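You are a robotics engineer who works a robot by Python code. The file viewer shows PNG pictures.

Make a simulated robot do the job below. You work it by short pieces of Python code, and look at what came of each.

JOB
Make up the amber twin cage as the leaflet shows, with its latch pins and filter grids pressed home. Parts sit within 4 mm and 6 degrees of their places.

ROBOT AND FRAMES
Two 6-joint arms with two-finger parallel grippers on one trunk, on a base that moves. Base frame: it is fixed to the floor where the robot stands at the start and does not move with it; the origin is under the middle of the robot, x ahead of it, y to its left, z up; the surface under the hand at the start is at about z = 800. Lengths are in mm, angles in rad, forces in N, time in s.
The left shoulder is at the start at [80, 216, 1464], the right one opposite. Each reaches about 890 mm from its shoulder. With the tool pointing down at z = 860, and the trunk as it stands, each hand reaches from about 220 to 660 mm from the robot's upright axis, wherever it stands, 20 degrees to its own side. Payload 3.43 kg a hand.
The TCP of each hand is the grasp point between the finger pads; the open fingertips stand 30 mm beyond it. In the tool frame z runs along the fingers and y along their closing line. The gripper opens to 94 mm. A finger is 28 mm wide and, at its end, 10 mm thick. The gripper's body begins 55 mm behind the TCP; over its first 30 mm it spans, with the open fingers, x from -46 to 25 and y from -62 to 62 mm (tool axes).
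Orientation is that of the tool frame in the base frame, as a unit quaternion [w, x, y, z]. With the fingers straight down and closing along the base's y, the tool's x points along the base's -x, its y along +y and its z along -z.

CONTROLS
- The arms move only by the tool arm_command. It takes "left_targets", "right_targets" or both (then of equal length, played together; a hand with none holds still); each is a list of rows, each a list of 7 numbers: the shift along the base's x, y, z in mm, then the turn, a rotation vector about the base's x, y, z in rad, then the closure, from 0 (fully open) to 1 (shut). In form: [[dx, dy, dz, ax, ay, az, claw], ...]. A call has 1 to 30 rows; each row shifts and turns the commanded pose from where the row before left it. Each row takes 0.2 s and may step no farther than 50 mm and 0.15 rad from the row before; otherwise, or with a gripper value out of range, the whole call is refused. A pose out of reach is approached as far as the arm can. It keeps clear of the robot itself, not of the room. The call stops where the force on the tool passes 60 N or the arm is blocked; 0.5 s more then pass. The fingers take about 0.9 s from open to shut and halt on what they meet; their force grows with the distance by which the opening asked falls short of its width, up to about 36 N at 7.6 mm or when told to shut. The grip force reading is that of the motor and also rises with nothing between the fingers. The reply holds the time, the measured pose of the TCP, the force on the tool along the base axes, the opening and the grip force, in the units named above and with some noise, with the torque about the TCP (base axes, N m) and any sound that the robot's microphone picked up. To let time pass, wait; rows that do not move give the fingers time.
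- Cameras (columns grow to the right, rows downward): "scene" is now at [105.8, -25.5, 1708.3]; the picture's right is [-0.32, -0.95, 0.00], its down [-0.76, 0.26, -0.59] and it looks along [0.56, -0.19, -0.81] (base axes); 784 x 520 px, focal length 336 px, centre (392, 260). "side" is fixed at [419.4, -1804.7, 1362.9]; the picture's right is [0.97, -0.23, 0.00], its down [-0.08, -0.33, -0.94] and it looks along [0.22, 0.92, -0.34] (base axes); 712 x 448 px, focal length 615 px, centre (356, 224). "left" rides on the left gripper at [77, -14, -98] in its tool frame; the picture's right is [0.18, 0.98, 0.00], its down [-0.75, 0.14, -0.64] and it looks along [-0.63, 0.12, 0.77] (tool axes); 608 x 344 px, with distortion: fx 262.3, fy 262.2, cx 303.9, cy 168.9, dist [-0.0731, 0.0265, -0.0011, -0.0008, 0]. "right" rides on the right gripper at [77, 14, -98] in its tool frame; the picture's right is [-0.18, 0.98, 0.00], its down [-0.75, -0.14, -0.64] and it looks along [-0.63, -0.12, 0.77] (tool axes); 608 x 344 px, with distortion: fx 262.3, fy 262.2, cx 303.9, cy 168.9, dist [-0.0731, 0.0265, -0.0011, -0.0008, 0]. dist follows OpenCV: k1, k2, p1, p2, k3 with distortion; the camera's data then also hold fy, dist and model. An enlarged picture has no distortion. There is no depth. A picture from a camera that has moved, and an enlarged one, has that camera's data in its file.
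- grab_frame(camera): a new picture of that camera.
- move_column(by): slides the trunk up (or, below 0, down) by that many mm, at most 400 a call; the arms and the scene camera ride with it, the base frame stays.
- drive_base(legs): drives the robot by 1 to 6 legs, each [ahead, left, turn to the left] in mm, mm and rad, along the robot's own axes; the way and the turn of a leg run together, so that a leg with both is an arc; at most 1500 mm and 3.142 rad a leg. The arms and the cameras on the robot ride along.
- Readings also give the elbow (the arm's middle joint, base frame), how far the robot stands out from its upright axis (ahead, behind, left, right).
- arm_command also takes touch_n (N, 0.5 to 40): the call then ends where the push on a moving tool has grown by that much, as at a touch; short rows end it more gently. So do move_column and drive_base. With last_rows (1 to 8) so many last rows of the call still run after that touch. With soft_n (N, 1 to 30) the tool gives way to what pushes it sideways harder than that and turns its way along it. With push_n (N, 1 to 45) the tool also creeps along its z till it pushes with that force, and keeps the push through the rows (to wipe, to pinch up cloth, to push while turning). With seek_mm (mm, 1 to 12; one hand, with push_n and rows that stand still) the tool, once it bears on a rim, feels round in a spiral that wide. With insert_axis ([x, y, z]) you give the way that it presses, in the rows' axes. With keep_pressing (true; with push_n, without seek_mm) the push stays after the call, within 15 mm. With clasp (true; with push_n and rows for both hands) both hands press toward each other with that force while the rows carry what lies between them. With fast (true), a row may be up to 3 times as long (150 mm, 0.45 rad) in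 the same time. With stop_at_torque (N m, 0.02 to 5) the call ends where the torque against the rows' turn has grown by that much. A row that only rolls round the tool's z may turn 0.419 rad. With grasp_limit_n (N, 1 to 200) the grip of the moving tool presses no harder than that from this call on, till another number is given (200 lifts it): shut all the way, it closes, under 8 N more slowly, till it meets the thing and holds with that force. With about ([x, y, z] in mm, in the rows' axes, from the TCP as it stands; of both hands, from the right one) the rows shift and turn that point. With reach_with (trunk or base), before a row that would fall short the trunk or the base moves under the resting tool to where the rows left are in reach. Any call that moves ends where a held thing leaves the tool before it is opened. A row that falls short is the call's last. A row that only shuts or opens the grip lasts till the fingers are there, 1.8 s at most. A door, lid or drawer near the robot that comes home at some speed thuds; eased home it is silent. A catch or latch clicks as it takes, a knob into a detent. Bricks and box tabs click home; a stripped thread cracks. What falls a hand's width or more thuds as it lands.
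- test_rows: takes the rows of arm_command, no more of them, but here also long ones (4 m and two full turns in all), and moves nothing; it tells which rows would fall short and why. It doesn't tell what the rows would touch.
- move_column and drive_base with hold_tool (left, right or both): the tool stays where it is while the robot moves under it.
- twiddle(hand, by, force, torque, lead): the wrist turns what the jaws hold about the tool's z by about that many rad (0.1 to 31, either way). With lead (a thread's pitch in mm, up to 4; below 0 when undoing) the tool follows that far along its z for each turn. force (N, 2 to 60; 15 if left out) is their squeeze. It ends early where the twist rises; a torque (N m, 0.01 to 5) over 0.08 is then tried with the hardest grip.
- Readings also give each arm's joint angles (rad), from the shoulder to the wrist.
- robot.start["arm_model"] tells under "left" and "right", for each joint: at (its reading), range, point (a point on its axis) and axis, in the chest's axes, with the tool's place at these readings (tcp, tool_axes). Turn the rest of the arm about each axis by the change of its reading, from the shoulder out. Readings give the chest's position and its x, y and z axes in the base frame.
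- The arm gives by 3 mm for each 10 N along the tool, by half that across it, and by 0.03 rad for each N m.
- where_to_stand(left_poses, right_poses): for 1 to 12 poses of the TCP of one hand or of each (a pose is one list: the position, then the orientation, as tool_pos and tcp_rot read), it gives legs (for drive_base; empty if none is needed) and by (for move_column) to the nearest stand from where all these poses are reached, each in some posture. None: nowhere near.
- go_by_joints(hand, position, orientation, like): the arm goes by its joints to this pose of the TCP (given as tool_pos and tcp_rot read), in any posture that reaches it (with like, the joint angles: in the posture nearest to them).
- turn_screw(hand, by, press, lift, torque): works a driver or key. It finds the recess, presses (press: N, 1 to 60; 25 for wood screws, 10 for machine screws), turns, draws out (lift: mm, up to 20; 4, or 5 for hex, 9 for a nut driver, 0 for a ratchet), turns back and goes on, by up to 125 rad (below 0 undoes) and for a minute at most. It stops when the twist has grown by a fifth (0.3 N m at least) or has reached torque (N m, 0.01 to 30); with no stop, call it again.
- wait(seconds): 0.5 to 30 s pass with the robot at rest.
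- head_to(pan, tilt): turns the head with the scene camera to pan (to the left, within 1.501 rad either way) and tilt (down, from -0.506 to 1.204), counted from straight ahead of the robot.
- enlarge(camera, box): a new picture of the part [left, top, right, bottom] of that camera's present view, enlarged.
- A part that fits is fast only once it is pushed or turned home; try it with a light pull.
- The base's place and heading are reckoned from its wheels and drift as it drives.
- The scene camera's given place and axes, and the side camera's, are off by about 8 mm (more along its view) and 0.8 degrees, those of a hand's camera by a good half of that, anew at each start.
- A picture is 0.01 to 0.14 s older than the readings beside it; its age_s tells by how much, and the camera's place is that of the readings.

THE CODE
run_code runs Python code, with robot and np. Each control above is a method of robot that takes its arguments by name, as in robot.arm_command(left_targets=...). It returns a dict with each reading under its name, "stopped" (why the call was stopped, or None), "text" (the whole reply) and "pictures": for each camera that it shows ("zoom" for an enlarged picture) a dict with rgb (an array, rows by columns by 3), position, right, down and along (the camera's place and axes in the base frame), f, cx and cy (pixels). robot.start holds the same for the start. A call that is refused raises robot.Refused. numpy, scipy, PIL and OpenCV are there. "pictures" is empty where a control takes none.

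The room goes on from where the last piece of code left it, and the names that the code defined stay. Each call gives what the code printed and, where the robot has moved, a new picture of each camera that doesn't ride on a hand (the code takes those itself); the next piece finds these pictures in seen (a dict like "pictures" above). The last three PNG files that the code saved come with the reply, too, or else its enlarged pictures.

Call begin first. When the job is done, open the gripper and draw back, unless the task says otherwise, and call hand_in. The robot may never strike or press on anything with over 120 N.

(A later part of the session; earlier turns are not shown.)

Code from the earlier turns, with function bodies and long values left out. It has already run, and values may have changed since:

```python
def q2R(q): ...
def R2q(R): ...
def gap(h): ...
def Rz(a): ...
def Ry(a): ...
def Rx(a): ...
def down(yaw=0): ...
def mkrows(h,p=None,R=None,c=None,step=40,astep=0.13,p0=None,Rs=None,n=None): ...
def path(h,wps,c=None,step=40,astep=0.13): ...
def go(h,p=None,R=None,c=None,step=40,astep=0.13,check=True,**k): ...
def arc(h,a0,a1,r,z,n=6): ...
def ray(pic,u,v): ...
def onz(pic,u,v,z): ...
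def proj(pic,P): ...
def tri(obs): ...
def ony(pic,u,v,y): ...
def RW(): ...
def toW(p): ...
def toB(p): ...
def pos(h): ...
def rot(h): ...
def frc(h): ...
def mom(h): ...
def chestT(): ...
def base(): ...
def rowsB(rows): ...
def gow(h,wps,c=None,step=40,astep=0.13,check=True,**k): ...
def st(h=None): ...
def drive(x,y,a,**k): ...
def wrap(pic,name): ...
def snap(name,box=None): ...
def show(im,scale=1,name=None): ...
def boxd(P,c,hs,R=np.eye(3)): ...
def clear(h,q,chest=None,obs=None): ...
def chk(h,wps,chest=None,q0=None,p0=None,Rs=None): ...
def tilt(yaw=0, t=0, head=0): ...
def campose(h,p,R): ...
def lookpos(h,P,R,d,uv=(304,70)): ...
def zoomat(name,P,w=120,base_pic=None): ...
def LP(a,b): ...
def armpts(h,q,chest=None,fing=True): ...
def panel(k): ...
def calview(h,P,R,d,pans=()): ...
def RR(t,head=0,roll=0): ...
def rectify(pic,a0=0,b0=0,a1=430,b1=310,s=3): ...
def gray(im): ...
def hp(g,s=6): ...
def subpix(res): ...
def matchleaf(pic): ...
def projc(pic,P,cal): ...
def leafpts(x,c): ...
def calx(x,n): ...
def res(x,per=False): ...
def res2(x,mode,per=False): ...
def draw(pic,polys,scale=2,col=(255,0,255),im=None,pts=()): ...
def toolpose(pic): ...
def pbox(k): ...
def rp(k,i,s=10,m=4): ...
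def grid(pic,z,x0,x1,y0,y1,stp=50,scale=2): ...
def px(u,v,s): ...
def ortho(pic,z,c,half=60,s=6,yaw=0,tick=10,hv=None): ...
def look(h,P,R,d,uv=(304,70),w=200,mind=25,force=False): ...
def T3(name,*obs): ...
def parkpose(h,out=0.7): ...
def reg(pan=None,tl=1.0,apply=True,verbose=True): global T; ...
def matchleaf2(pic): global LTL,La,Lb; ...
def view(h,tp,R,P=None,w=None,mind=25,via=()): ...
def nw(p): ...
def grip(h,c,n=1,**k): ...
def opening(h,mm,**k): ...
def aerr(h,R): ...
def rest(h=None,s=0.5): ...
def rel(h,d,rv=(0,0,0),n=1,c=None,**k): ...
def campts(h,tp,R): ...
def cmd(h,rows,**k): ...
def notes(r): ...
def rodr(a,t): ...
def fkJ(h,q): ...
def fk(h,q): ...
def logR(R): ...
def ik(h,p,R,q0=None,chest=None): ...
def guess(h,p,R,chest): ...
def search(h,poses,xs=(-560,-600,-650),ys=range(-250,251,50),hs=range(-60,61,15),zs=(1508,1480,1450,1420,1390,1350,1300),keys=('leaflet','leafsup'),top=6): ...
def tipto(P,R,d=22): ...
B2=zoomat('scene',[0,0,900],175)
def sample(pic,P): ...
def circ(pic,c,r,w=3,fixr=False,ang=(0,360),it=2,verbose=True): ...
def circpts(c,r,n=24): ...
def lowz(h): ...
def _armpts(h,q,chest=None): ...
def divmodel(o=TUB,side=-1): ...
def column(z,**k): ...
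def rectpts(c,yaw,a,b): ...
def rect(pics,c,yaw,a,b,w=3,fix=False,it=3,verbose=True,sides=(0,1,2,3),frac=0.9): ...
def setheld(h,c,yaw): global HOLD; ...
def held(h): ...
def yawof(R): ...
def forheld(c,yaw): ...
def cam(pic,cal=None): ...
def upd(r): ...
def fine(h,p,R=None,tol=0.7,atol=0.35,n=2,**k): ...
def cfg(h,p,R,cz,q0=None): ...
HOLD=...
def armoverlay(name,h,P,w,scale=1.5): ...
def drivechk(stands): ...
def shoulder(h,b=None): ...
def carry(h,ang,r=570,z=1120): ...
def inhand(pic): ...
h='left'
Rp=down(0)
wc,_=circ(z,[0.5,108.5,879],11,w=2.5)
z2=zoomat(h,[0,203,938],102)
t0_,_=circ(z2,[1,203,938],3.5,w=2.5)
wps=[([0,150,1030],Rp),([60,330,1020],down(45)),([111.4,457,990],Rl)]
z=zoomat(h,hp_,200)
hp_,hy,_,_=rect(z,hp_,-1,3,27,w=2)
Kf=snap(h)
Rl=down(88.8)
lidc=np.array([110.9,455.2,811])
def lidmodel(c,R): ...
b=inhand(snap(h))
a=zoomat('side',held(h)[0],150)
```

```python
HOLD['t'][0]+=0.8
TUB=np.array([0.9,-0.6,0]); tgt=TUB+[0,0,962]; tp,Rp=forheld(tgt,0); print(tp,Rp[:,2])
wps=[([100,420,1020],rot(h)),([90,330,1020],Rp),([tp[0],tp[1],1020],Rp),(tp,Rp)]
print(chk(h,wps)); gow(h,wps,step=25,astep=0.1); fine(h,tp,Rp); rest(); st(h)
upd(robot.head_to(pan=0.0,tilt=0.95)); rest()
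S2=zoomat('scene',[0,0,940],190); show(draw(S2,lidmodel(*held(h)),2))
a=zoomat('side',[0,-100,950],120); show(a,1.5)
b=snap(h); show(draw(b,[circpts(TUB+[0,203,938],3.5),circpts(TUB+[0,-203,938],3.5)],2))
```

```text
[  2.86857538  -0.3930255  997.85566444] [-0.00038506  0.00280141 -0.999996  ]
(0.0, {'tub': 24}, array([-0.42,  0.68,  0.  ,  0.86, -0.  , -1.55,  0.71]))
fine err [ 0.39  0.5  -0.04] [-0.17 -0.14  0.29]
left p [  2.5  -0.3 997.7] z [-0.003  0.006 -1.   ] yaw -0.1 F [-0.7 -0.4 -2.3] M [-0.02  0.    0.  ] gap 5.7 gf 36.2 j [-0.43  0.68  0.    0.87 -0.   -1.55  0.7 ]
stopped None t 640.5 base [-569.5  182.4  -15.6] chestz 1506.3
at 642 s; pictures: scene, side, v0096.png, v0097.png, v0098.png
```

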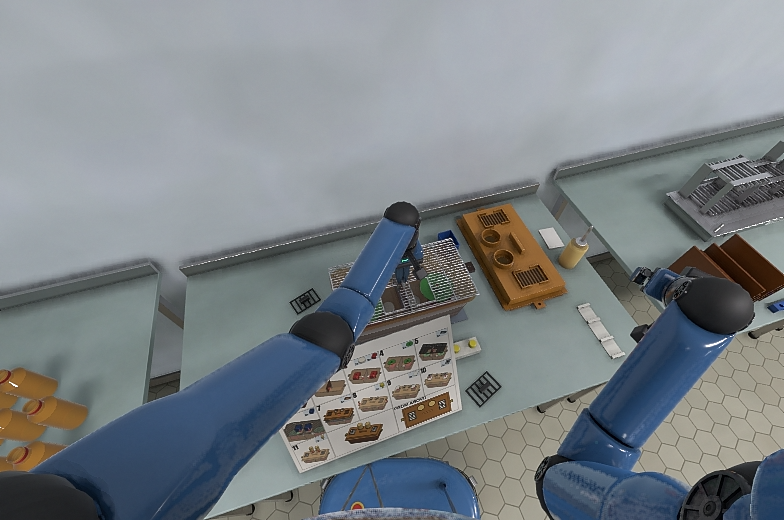

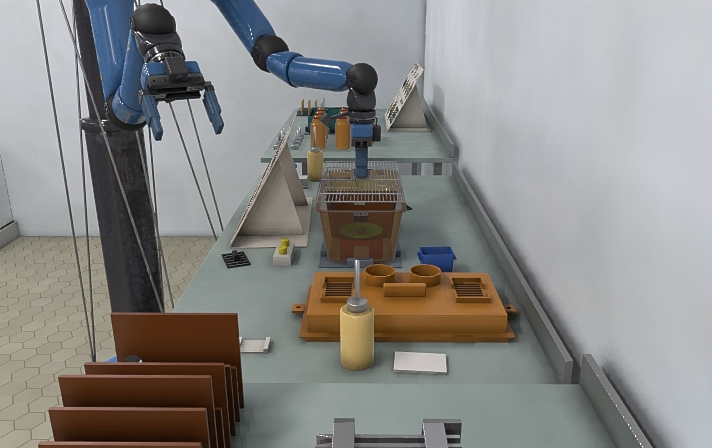

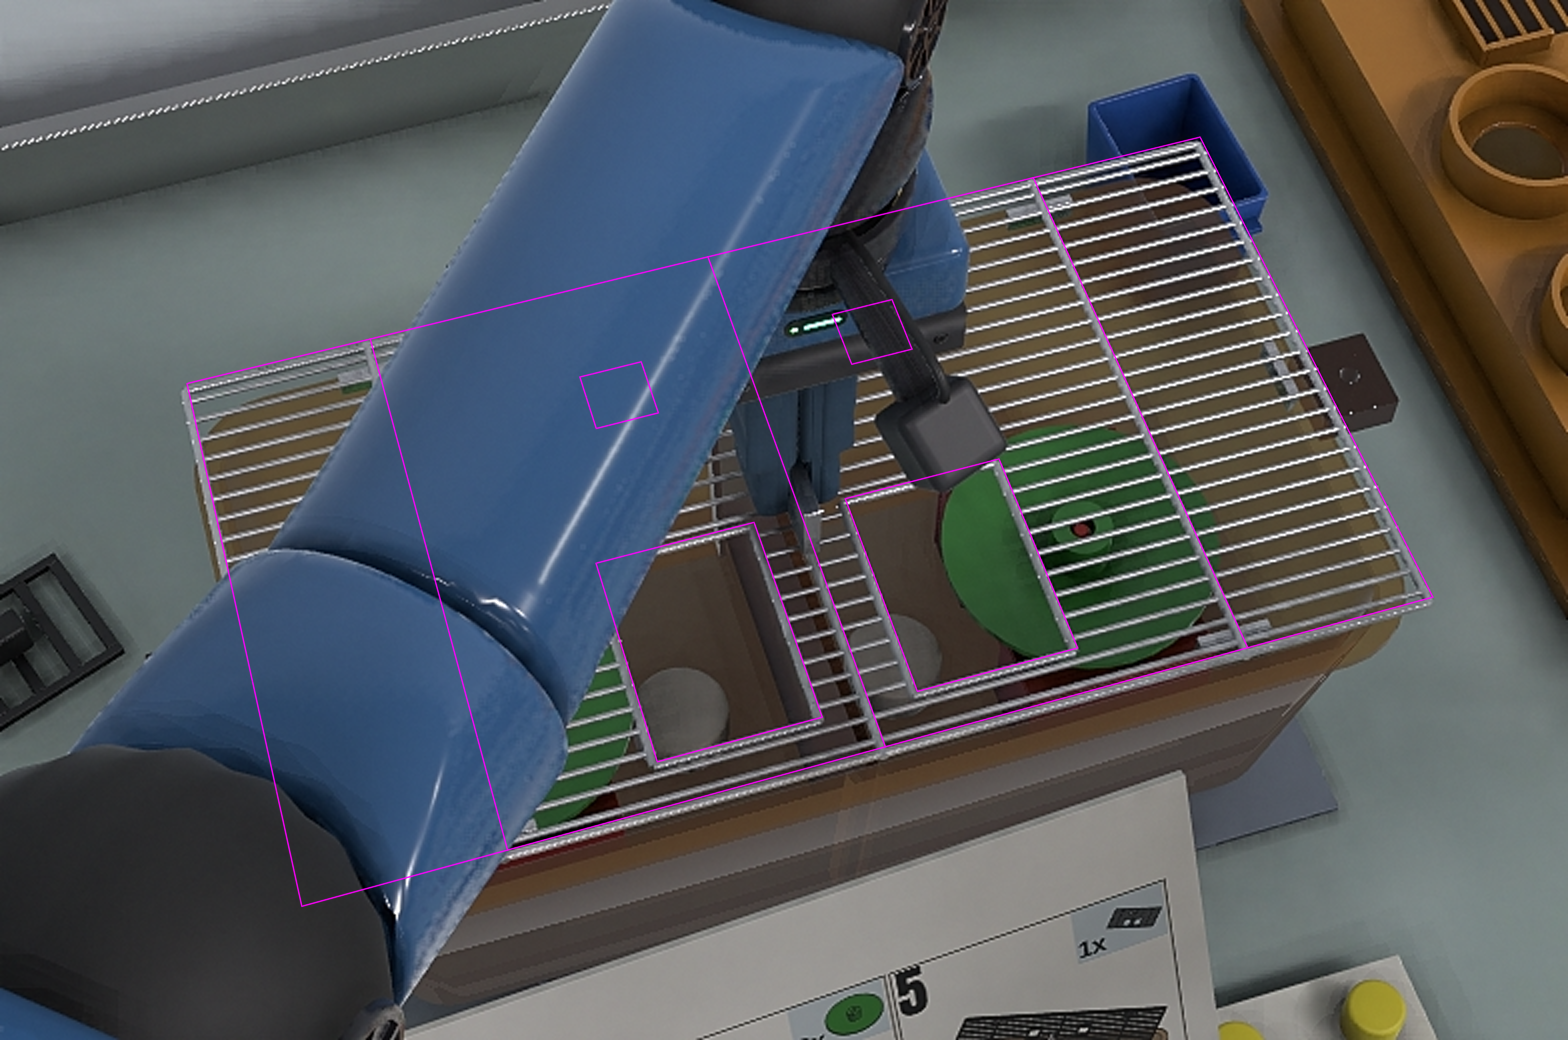

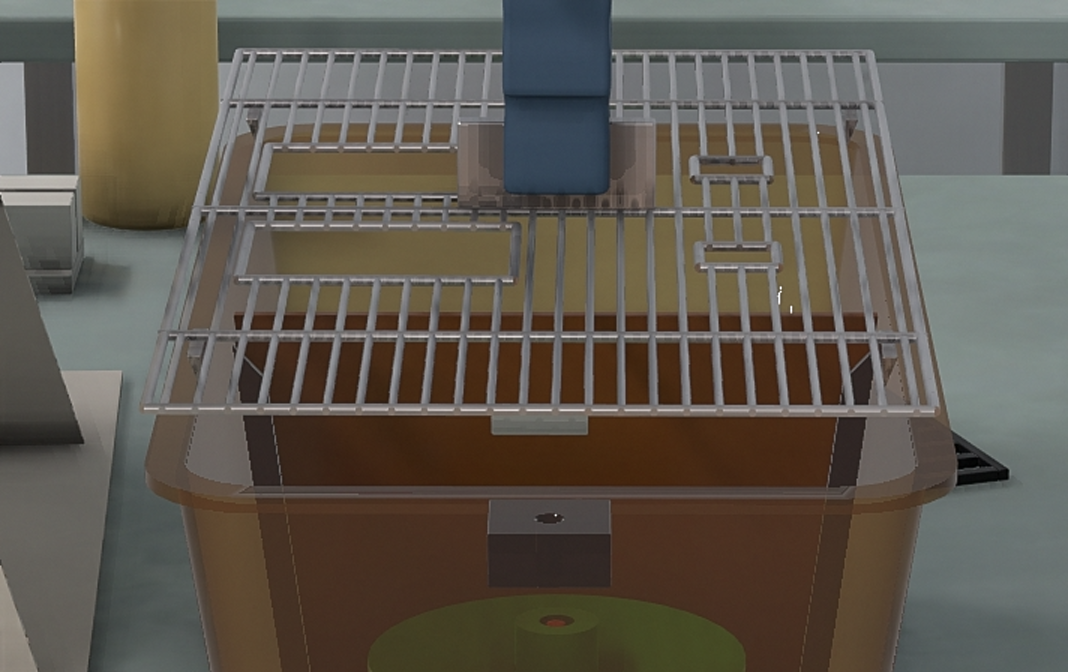

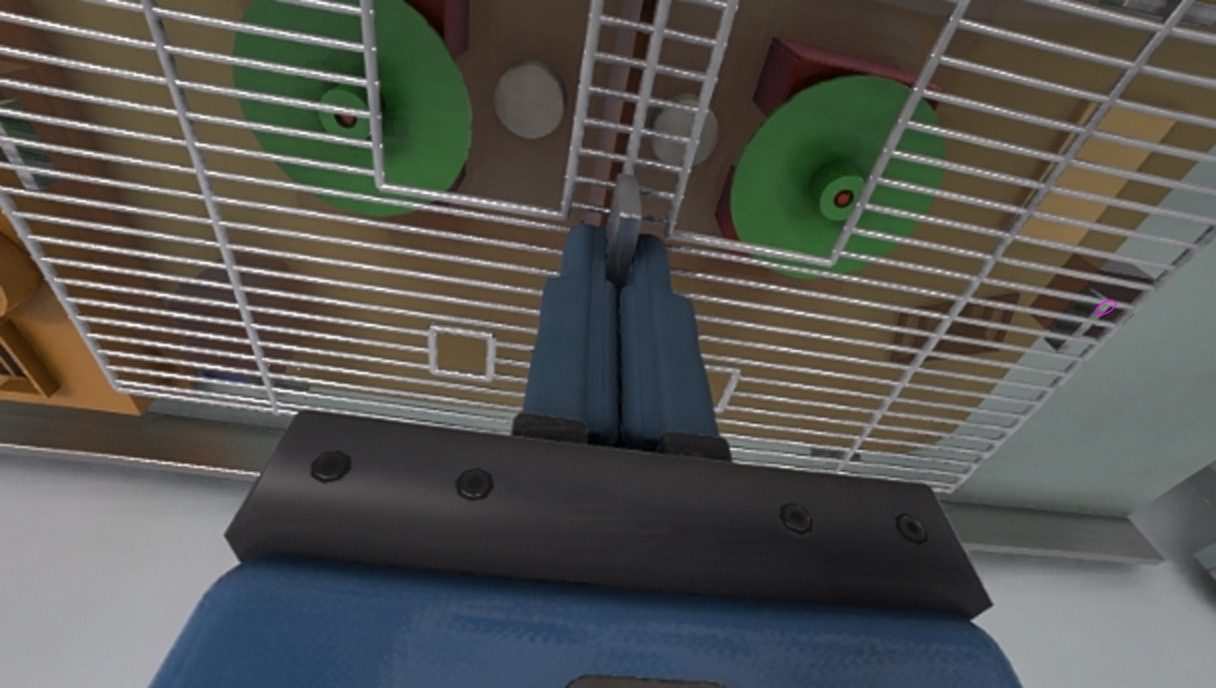

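```python
rel(h,[2.0,-0.2,0],[0.15,0,0.1]); rest()
r=rel(h,[0,0,-24],n=20,touch_n=5); rest(); st(h); print(held(h)[0])
a=zoomat('side',[0,-100,950],120); show(a,1.5)
```

```text
>> stopped in row 20 (left hand): the force on the tool changed by as much as was asked; 
left p [  4.3  -0.5 977.3] z [-0.002 -0.    -1.   ] yaw -0.2 F [ 0.9 -0.5 -1.6] M [0.01 0.22 0.04] gap 5.7 gf 35.9 j [-0.42  0.7   0.    0.76  0.   -1.47  0.7 ]
stopped None t 648.2 base [-569.5  182.4  -15.6] chestz 1506.3
[  2.22219806  -0.82171423 941.41725445]
at 648 s; pictures: scene, side, v0099.png
```

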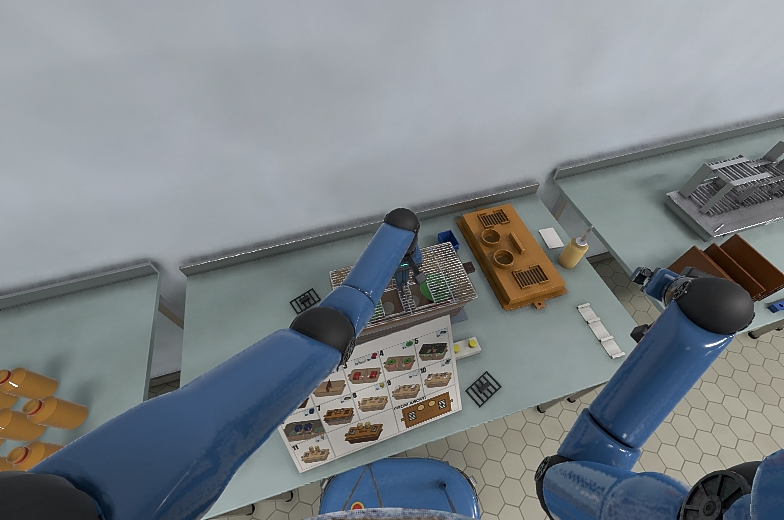

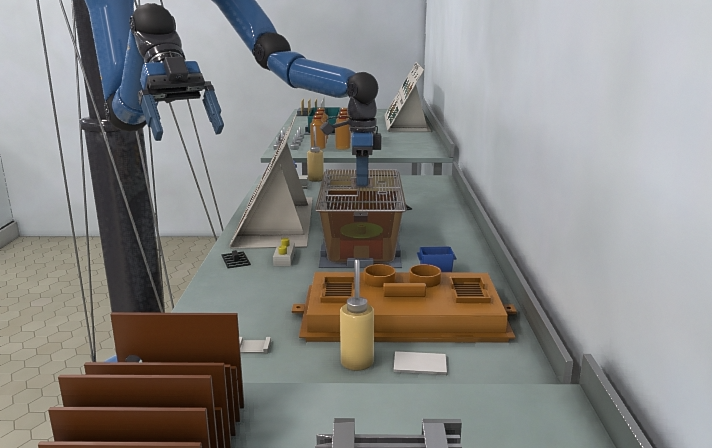

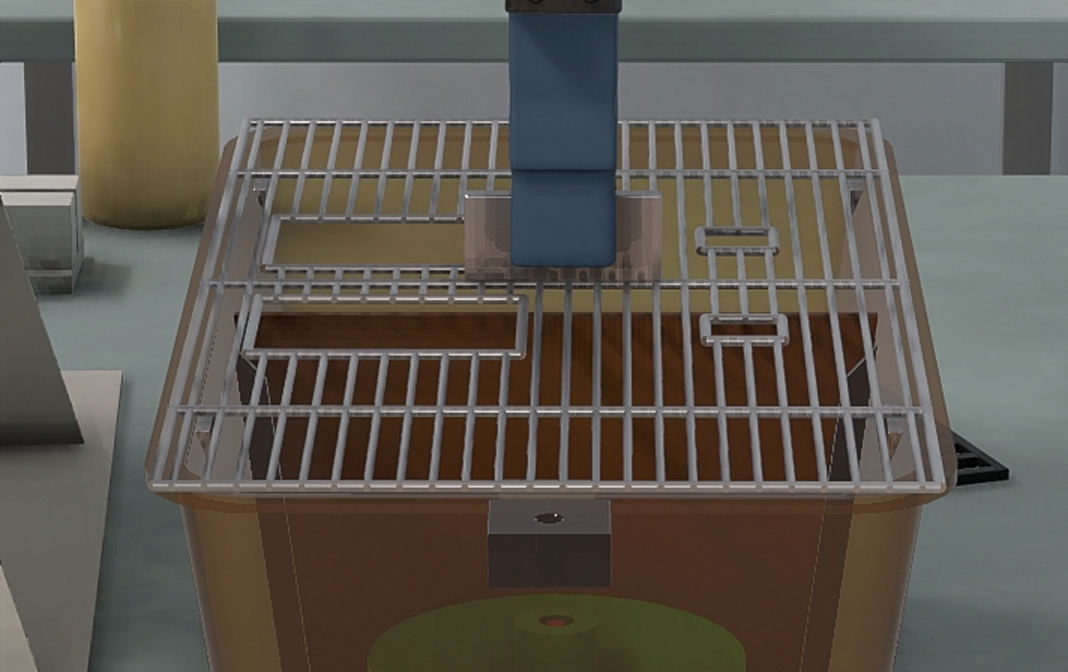

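```python
rel(h,[0.4,0,-0.6],[0,0.1,0]); rest(); st(h)
opening(h,24); rel(h,[0,0,45],n=3); go(h,[-20,0,1070],down(0)); opening(h,94); rest()
L1=snap(h); L1z=zoomat(h,[-30,0,942],330)
a=zoomat('side',[0,-100,950],120); show(a,1.5)
go(h,[-10,60,1060],down(-90)); rest(); L2z=zoomat(h,[-30,0,942],330)
show(ortho(L2z,943,[-15,0],105,5,tick=10,hv=100))
wps=[([0,330,1130],tilt(0,15)),parkpose('left')]
print(chk(h,wps)); gow(h,wps)
S2=zoomat('scene',[0,0,940],190); tl_,_=circ(S2,[1,203,938],3.5,w=2.5); tr_,_=circ(S2,[1,-203,938],3.5,w=2.5)
show(draw(S2,lidmodel((tl_+tr_)/2+[0,0,4.5],np.eye(3)),2))
```

```text
left p [  4.6  -0.6 977.6] z [-0.002  0.002 -1.   ] yaw -0.2 F [-0.8  1.2 -2.3] M [-0.05 -0.06  0.04] gap 5.7 gf 35.9 j [-0.42  0.7   0.    0.76  0.   -1.46  0.7 ]
stopped None t 649.1 base [-569.5  182.4  -15.6] chestz 1506.3
(0.0, {}, array([ 0.7 ,  0.05,  0.  ,  2.25, -0.  , -1.55,  0.  ]))
circ [  1.28 202.71 938.  ] r 3.44 inl 71
circ [   1.68 -202.89  938.  ] r 3.46 inl 68
at 662 s; pictures: scene, side, v0100.png, v0101.png, v0102.png
```

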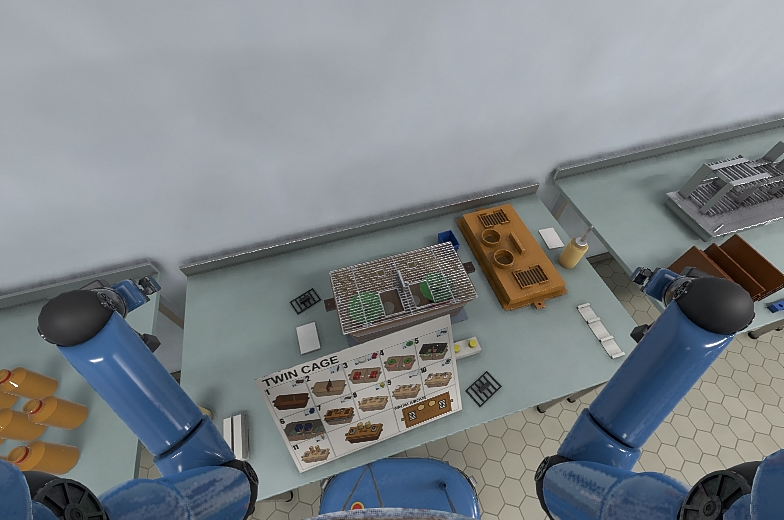

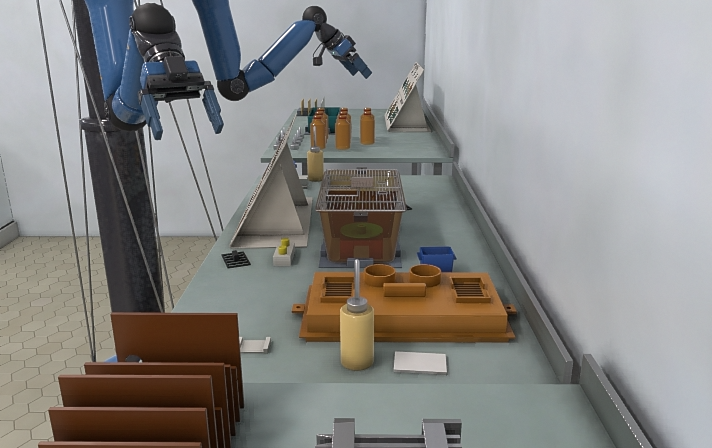

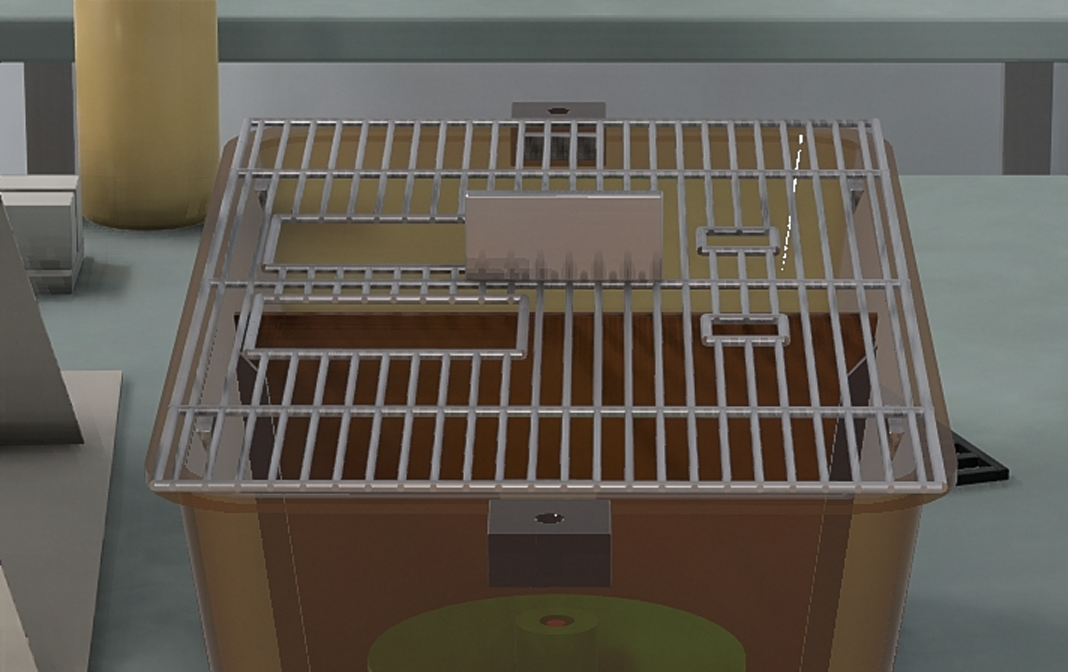

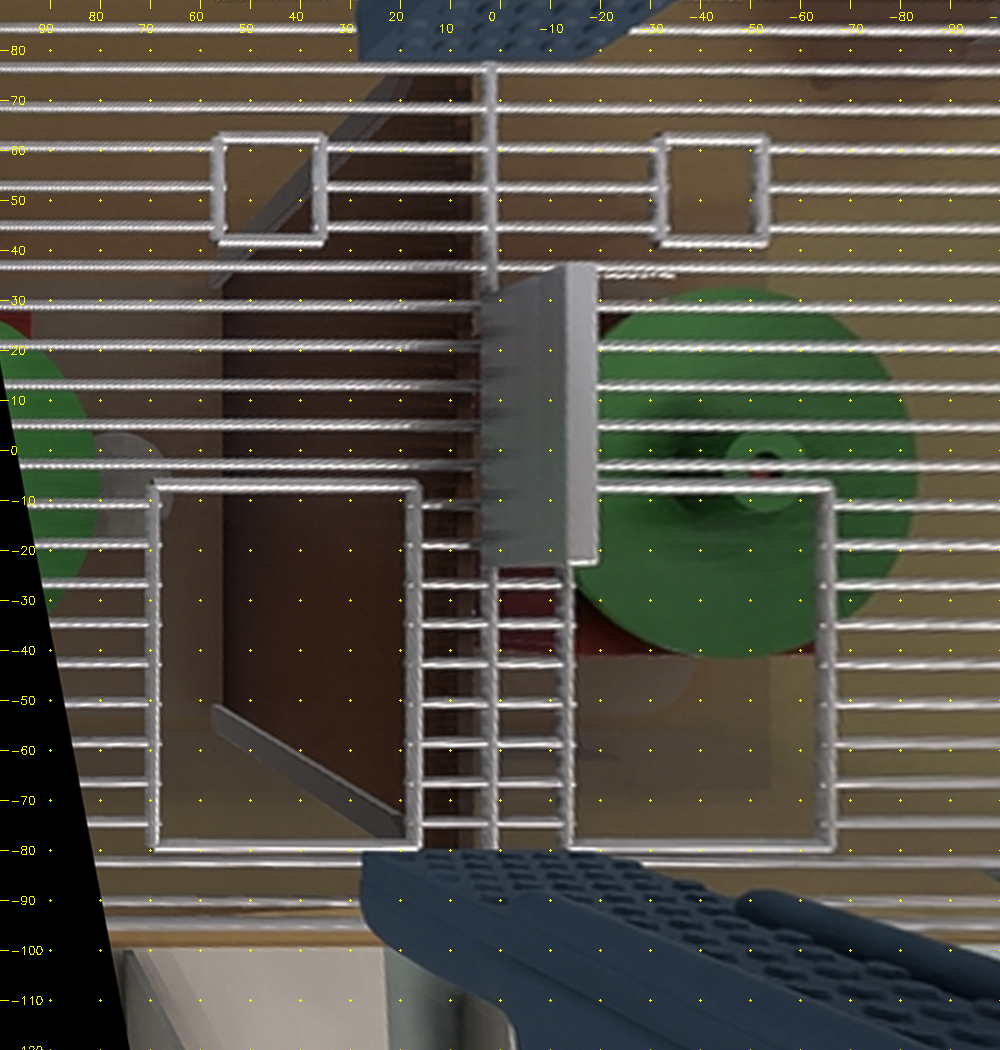

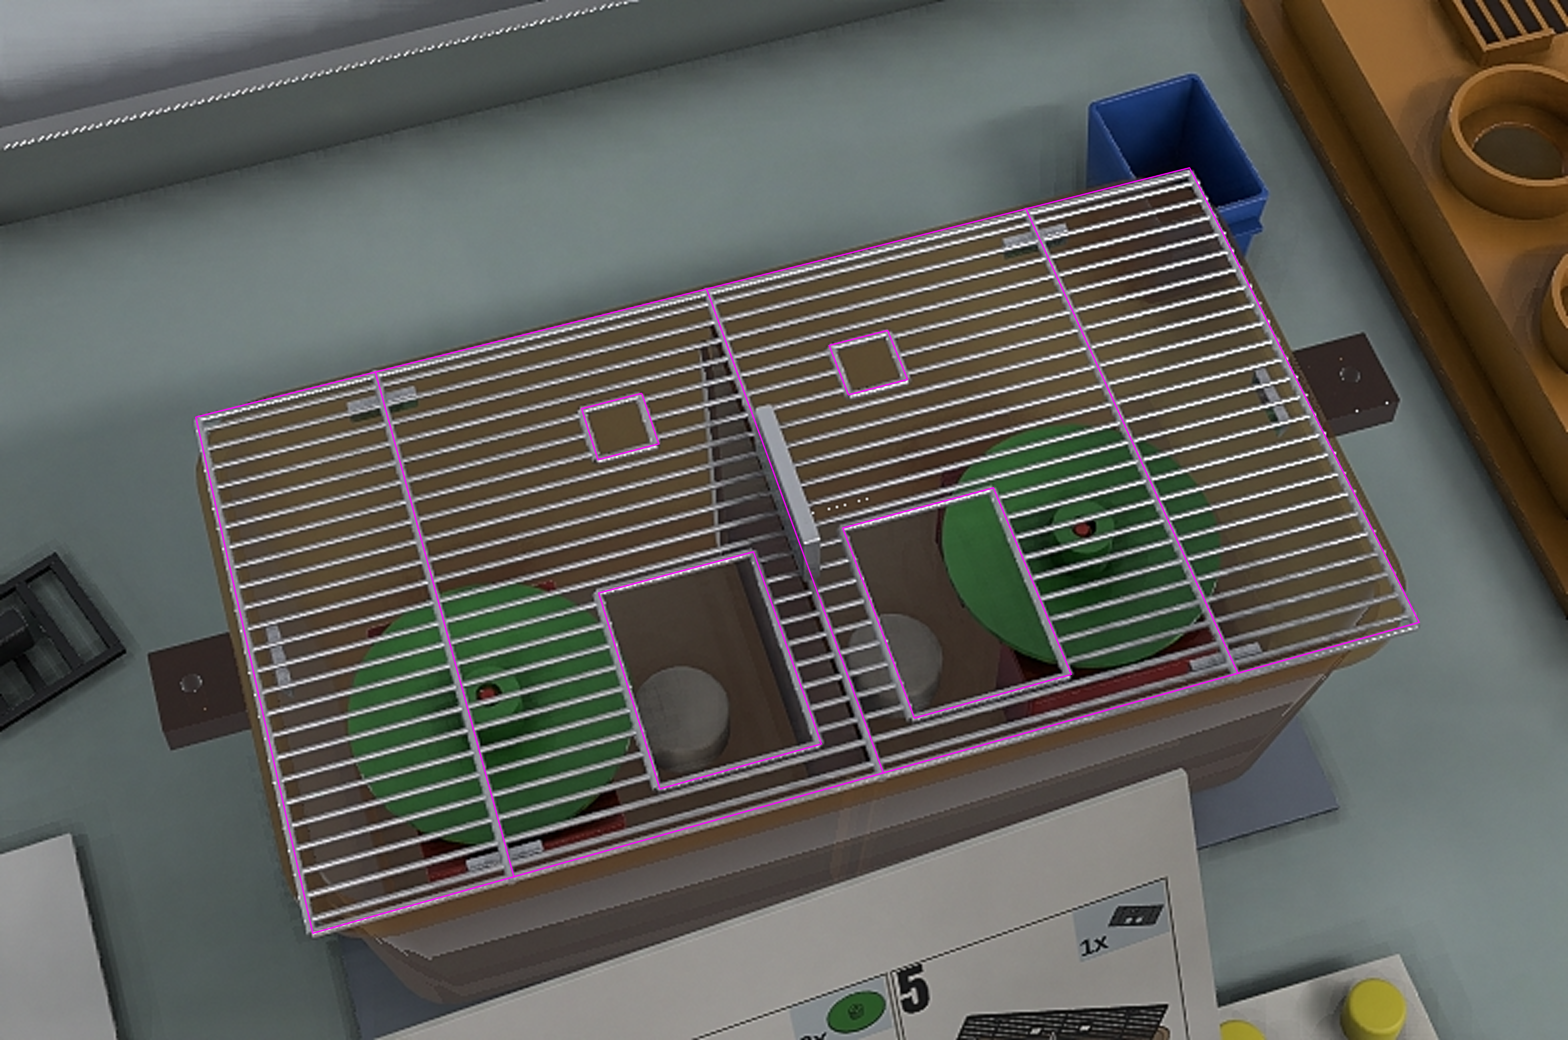

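```python
hr=np.array([onz(B2,*px(u,v,1.5),857.5) for u,v in [(1021,46),(1124,37),(1141,152),(1032,162)]]); print(hr.round(1),hr.mean(0))
a=zoomat('side',hr.mean(0)-[0,0,25],90); show(a,1.5)
hL=nw([-264.2,602.05,857.5]); print(hL)
for zz in [1000,960,900,879]: print(zz,cfg('left',[hL[0],hL[1],zz],down(8),1508))
print(cfg('left',[-44,41.5,978],down(0),1508),cfg('left',[-44,41.5,1030],down(0),1508))
```

```text
[[ 200.3 -190.5  857.5]
 [ 202.7 -240.7  857.5]
 [ 135.1 -243.4  857.5]
 [ 132.5 -192.   857.5]] [ 167.64385317 -216.65105652  857.5       ]
[-265.72187873  596.22632084  857.5       ]
1000 (0.0, array([ 1.2 , -0.19,  0.  ,  2.06, -0.  , -1.87, -0.79]), {})
960 (0.0, array([ 1.2 , -0.2 ,  0.  ,  1.95, -0.  , -1.75, -0.79]), {'botL': 44})
900 (0.0, array([ 1.2 , -0.19,  0.  ,  1.75, -0.  , -1.56, -0.79]), {'botL': 27, 'tabL2': 57})
879 (0.0, array([ 1.2 , -0.19,  0.  ,  1.68, -0.  , -1.49, -0.79]), {'table': 47, 'botL': 27, 'tabL2': 57})
(0.0, array([-0.43,  0.45,  0.  ,  1.19,  0.  , -1.64,  0.7 ]), {'leaflet': 38, 'tub': 4}) (0.0, array([-0.43,  0.45,  0.  ,  1.35,  0.  , -1.8 ,  0.7 ]), {'tub': 56})
at 662 s; pictures: v0103.png
```

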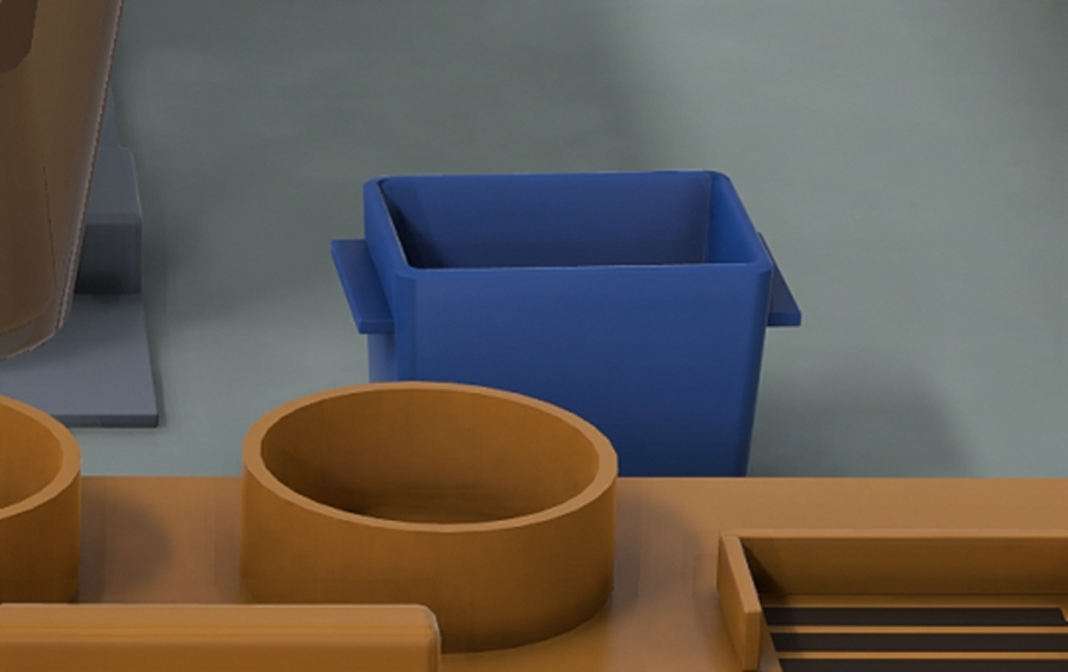

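```python
h='left'; opening(h,66); Rh=down(8)
wps=[([-200,600,1110],tilt(15,20)),([hL[0],hL[1],1035],tilt(8,5)),([hL[0],hL[1],935],Rh)]
print(chk(h,wps)); gow(h,wps,step=30); rest(); st(h)
z=zoomat(h,hL,220); hc,hy,a_,b_=rect(z,hL,8,34.7,24.7,w=2.0,frac=0.8); show(draw(z,[rectpts(hc,hy,a_,b_)],2))
```

```text
(0.0, {'botL': 29}, array([ 1.21, -0.2 ,  0.  ,  1.88, -0.  , -1.67, -0.79]))
left p [-266.2  597.3  935.6] z [-0.004 -0.003 -1.   ] yaw 7.7 F [-0.3  0.5  0.8] M [-0.    0.01  0.02] gap 65.9 gf 0.1 j [ 1.21 -0.2   0.    1.87 -0.   -1.68 -0.8 ]
stopped None t 666.5 base [-569.5  182.4  -15.6] chestz 1506.2
rect [-265.95  596.22  857.5 ] yaw 7.71 size 67.8 49.6 inl 99 of 100
at 666 s; pictures: scene, side, v0104.png
```

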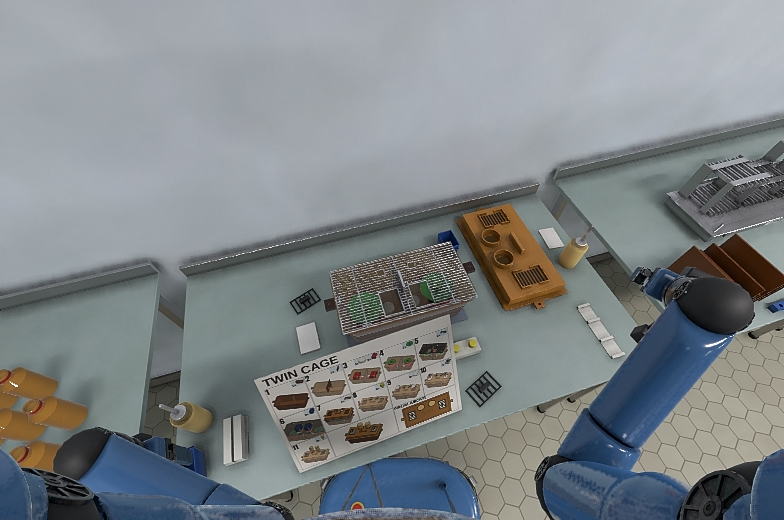

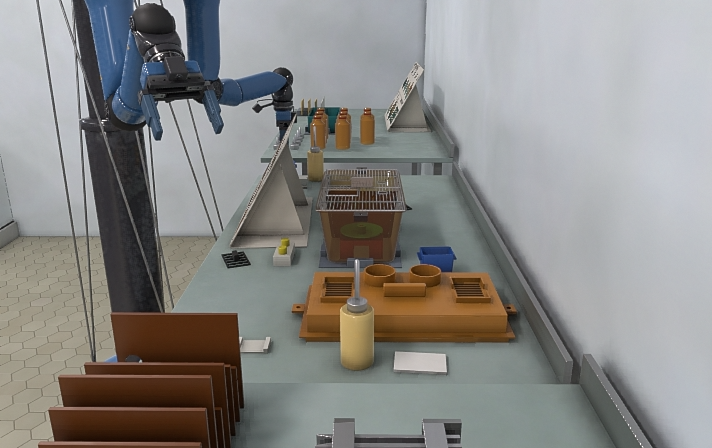

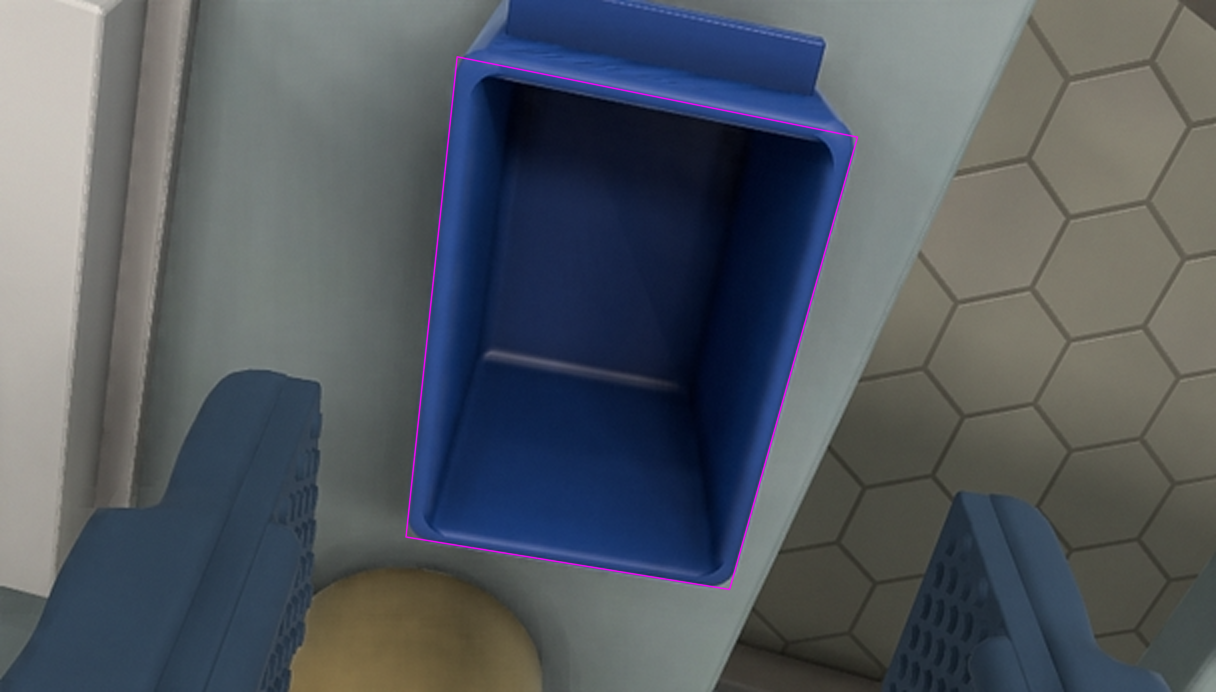

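```python
hc=hc+Rz(hy)@[-1.0,0,0]; Rh=down(hy)
go(h,[hc[0],hc[1],884],Rh,step=10,touch_n=3); fine(h,[hc[0],hc[1],876.8],Rh,touch_n=3)
grip(h,1,grasp_limit_n=22); rest(); st(h); setheld(h,hc,hy)
rel(h,[0,0,50],n=4,touch_n=6); rest(); st(h)
c1,R1=held(h); z=inhand(zoomat(h,c1,300)); c_,y_,_,_=rect(z,c1,yawof(R1),32.9,22.8,w=1.2,frac=0.8); print(c1,yawof(R1)); show(draw(z,[rectpts(c1,yawof(R1),34.9,24.8),rectpts(c1-[0,0,57.5],yawof(R1),30,20)],2))
```

```text
fine err [-0.05  0.37 -0.34] [ 0.07 -0.34 -0.02]
left p [-266.9  596.1  877.8] z [-0.006 -0.001 -1.   ] yaw 7.7 F [-0.2  0.1  0.2] M [ 0.   -0.01  0.  ] gap 48.8 gf 19.8 j [ 1.21 -0.18  0.    1.68 -0.   -1.5  -0.8 ]
stopped None t 671.6 base [-569.5  182.4  -15.6] chestz 1506.3
held [-0.05  0.   20.33]
left p [-267.   596.1  926.7] z [-0.006 -0.001 -1.   ] yaw 7.7 F [ 0.1  0.7 -0.7] M [0.04 0.   0.  ] gap 48.8 gf 19.8 j [ 1.21 -0.2   0.    1.85 -0.   -1.65 -0.8 ]
stopped None t 674.7 base [-569.5  182.4  -15.6] chestz 1506.2
rect [-267.55  595.1   906.34] yaw 7.97 size 65.1 46.1 inl 81 of 100
[-267.1081867   596.06135935  906.34181465] 7.7102670784460186
at 675 s; pictures: scene, side, v0105.png
```

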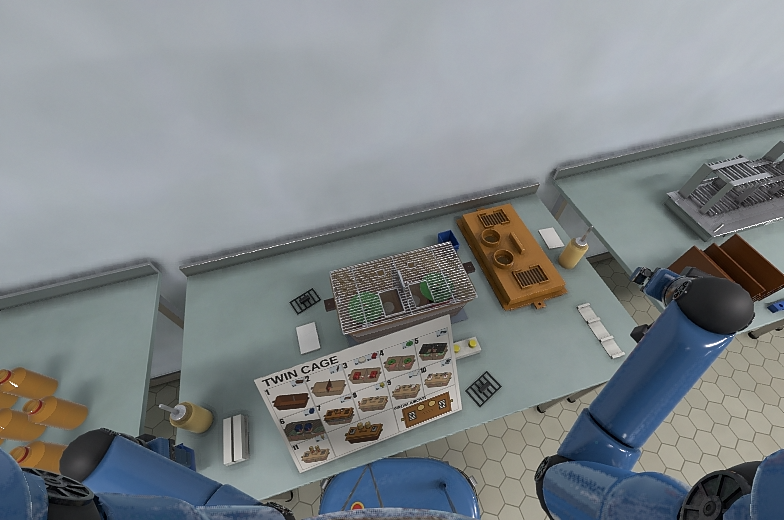

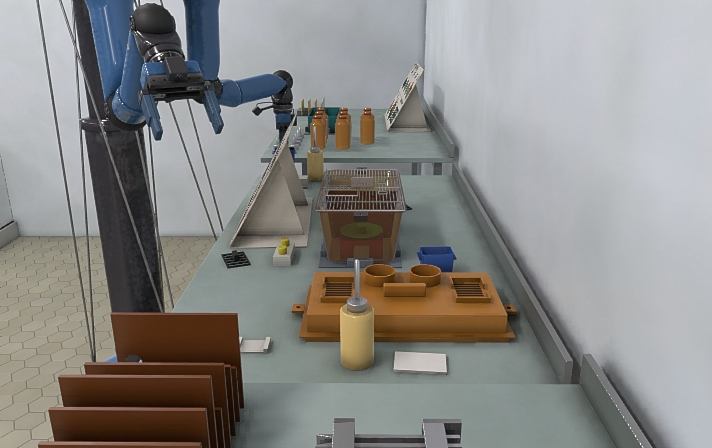

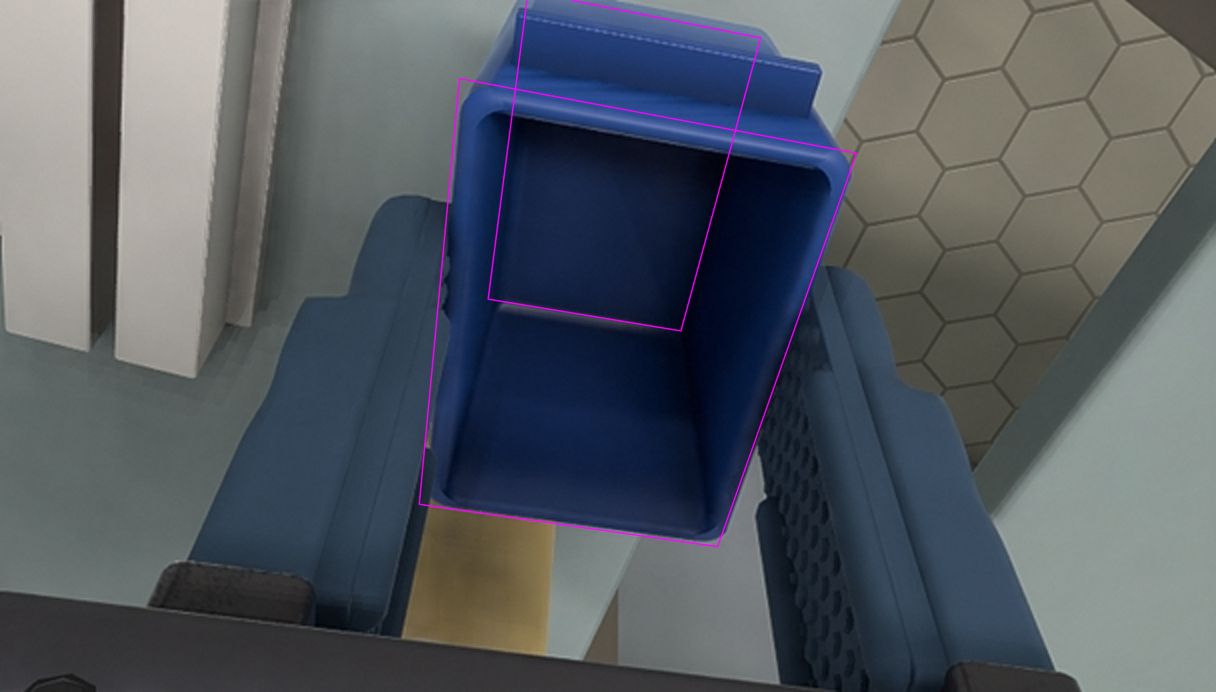

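```python
HOLD['t'][1]=0.3
TUB=np.array([1.2,-0.2,0]); tgt=TUB+[-45.4,41.5,956]; tp,Rp=forheld(tgt,0); print(tp)
wps=[([-265,590,1020],Rh),([-230,490,1030],Rp),([-20,470,1040],Rp),([-10,250,1045],Rp),([tp[0],tp[1]+40,1050],Rp),([tp[0],tp[1],1050],Rp)]
print(chk(h,wps)); gow(h,wps[:4],step=30); gow(h,[([-20,120,1050],Rp)],step=30); rest()
z=zoomat(h,[-45,41,941],260); show(draw(z,lidmodel(TUB+[0,0,941],np.eye(3)),2))
gow(h,wps[5:]); rest()
z=zoomat(h,[-45,41,941],300); show(draw(z,lidmodel(TUB+[0,0,941],np.eye(3)),2))
```

```text
[-44.12379833  41.00697969 976.33182127]
(0.0, {'leaflet': 45, 'botL': 22}, array([-0.42,  0.47,  0.  ,  1.4 ,  0.  , -1.87,  0.7 ]))
Traceback (most recent call last):
  File "code107", line 5, in <module>
    print(chk(h,wps)); gow(h,wps[:4],step=30); gow(h,[([-20,120,1050],Rp)],step=30); rest()
                       ~~~^^^^^^^^^^^^^^^^^^^
  File "code11", line 35, in gow
    if 'fall short' in t: raise Exception(t)
                          ^^^^^^^^^^^^^^^^^^
Exception: left hand would fall short: row 6, 7, 8 (row 6: the arm would meet the robot's body; short by 26.0 mm and 0.035 rad; another posture of the arm reaches the last pose; with reach_with the robot looks for a place from which the rows are in reach)
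at 675 s; pictures: scene, side
```

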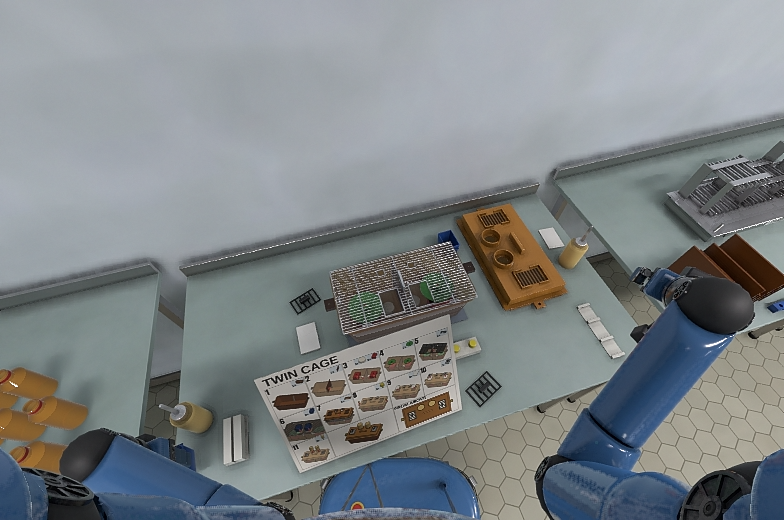

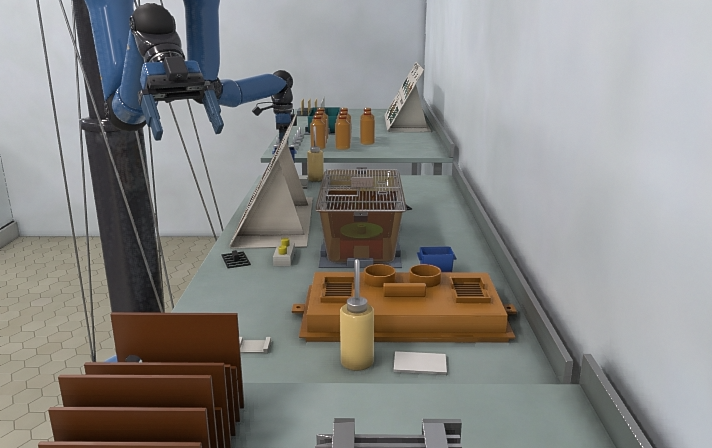

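```python
wps=[([-268,596,1030],tilt(8,5)),([-260,610,1100],tilt(15,22)),([-100,580,1120],tilt(10,20)),([0,400,1070],tilt(0,5)),([-10,250,1050],Rp),([-20,120,1050],Rp)]
print(chk(h,wps)); gow(h,wps[:4],step=30); gow(h,wps[4:],step=30); rest()
z=zoomat(h,[-45,41,941],260); show(draw(z,lidmodel(TUB+[0,0,941],np.eye(3)),2))
go(h,[tp[0],tp[1],1050],Rp); rest()
z=zoomat(h,[-45,41,941],300); show(draw(z,lidmodel(TUB+[0,0,941],np.eye(3)),2))
```

```text
(0.0, {'leaflet': 51, 'botL': 41}, array([-0.26,  0.39,  0.  ,  1.51,  0.  , -1.91,  0.54]))
at 684 s; pictures: scene, side, v0106.png, v0107.png
```

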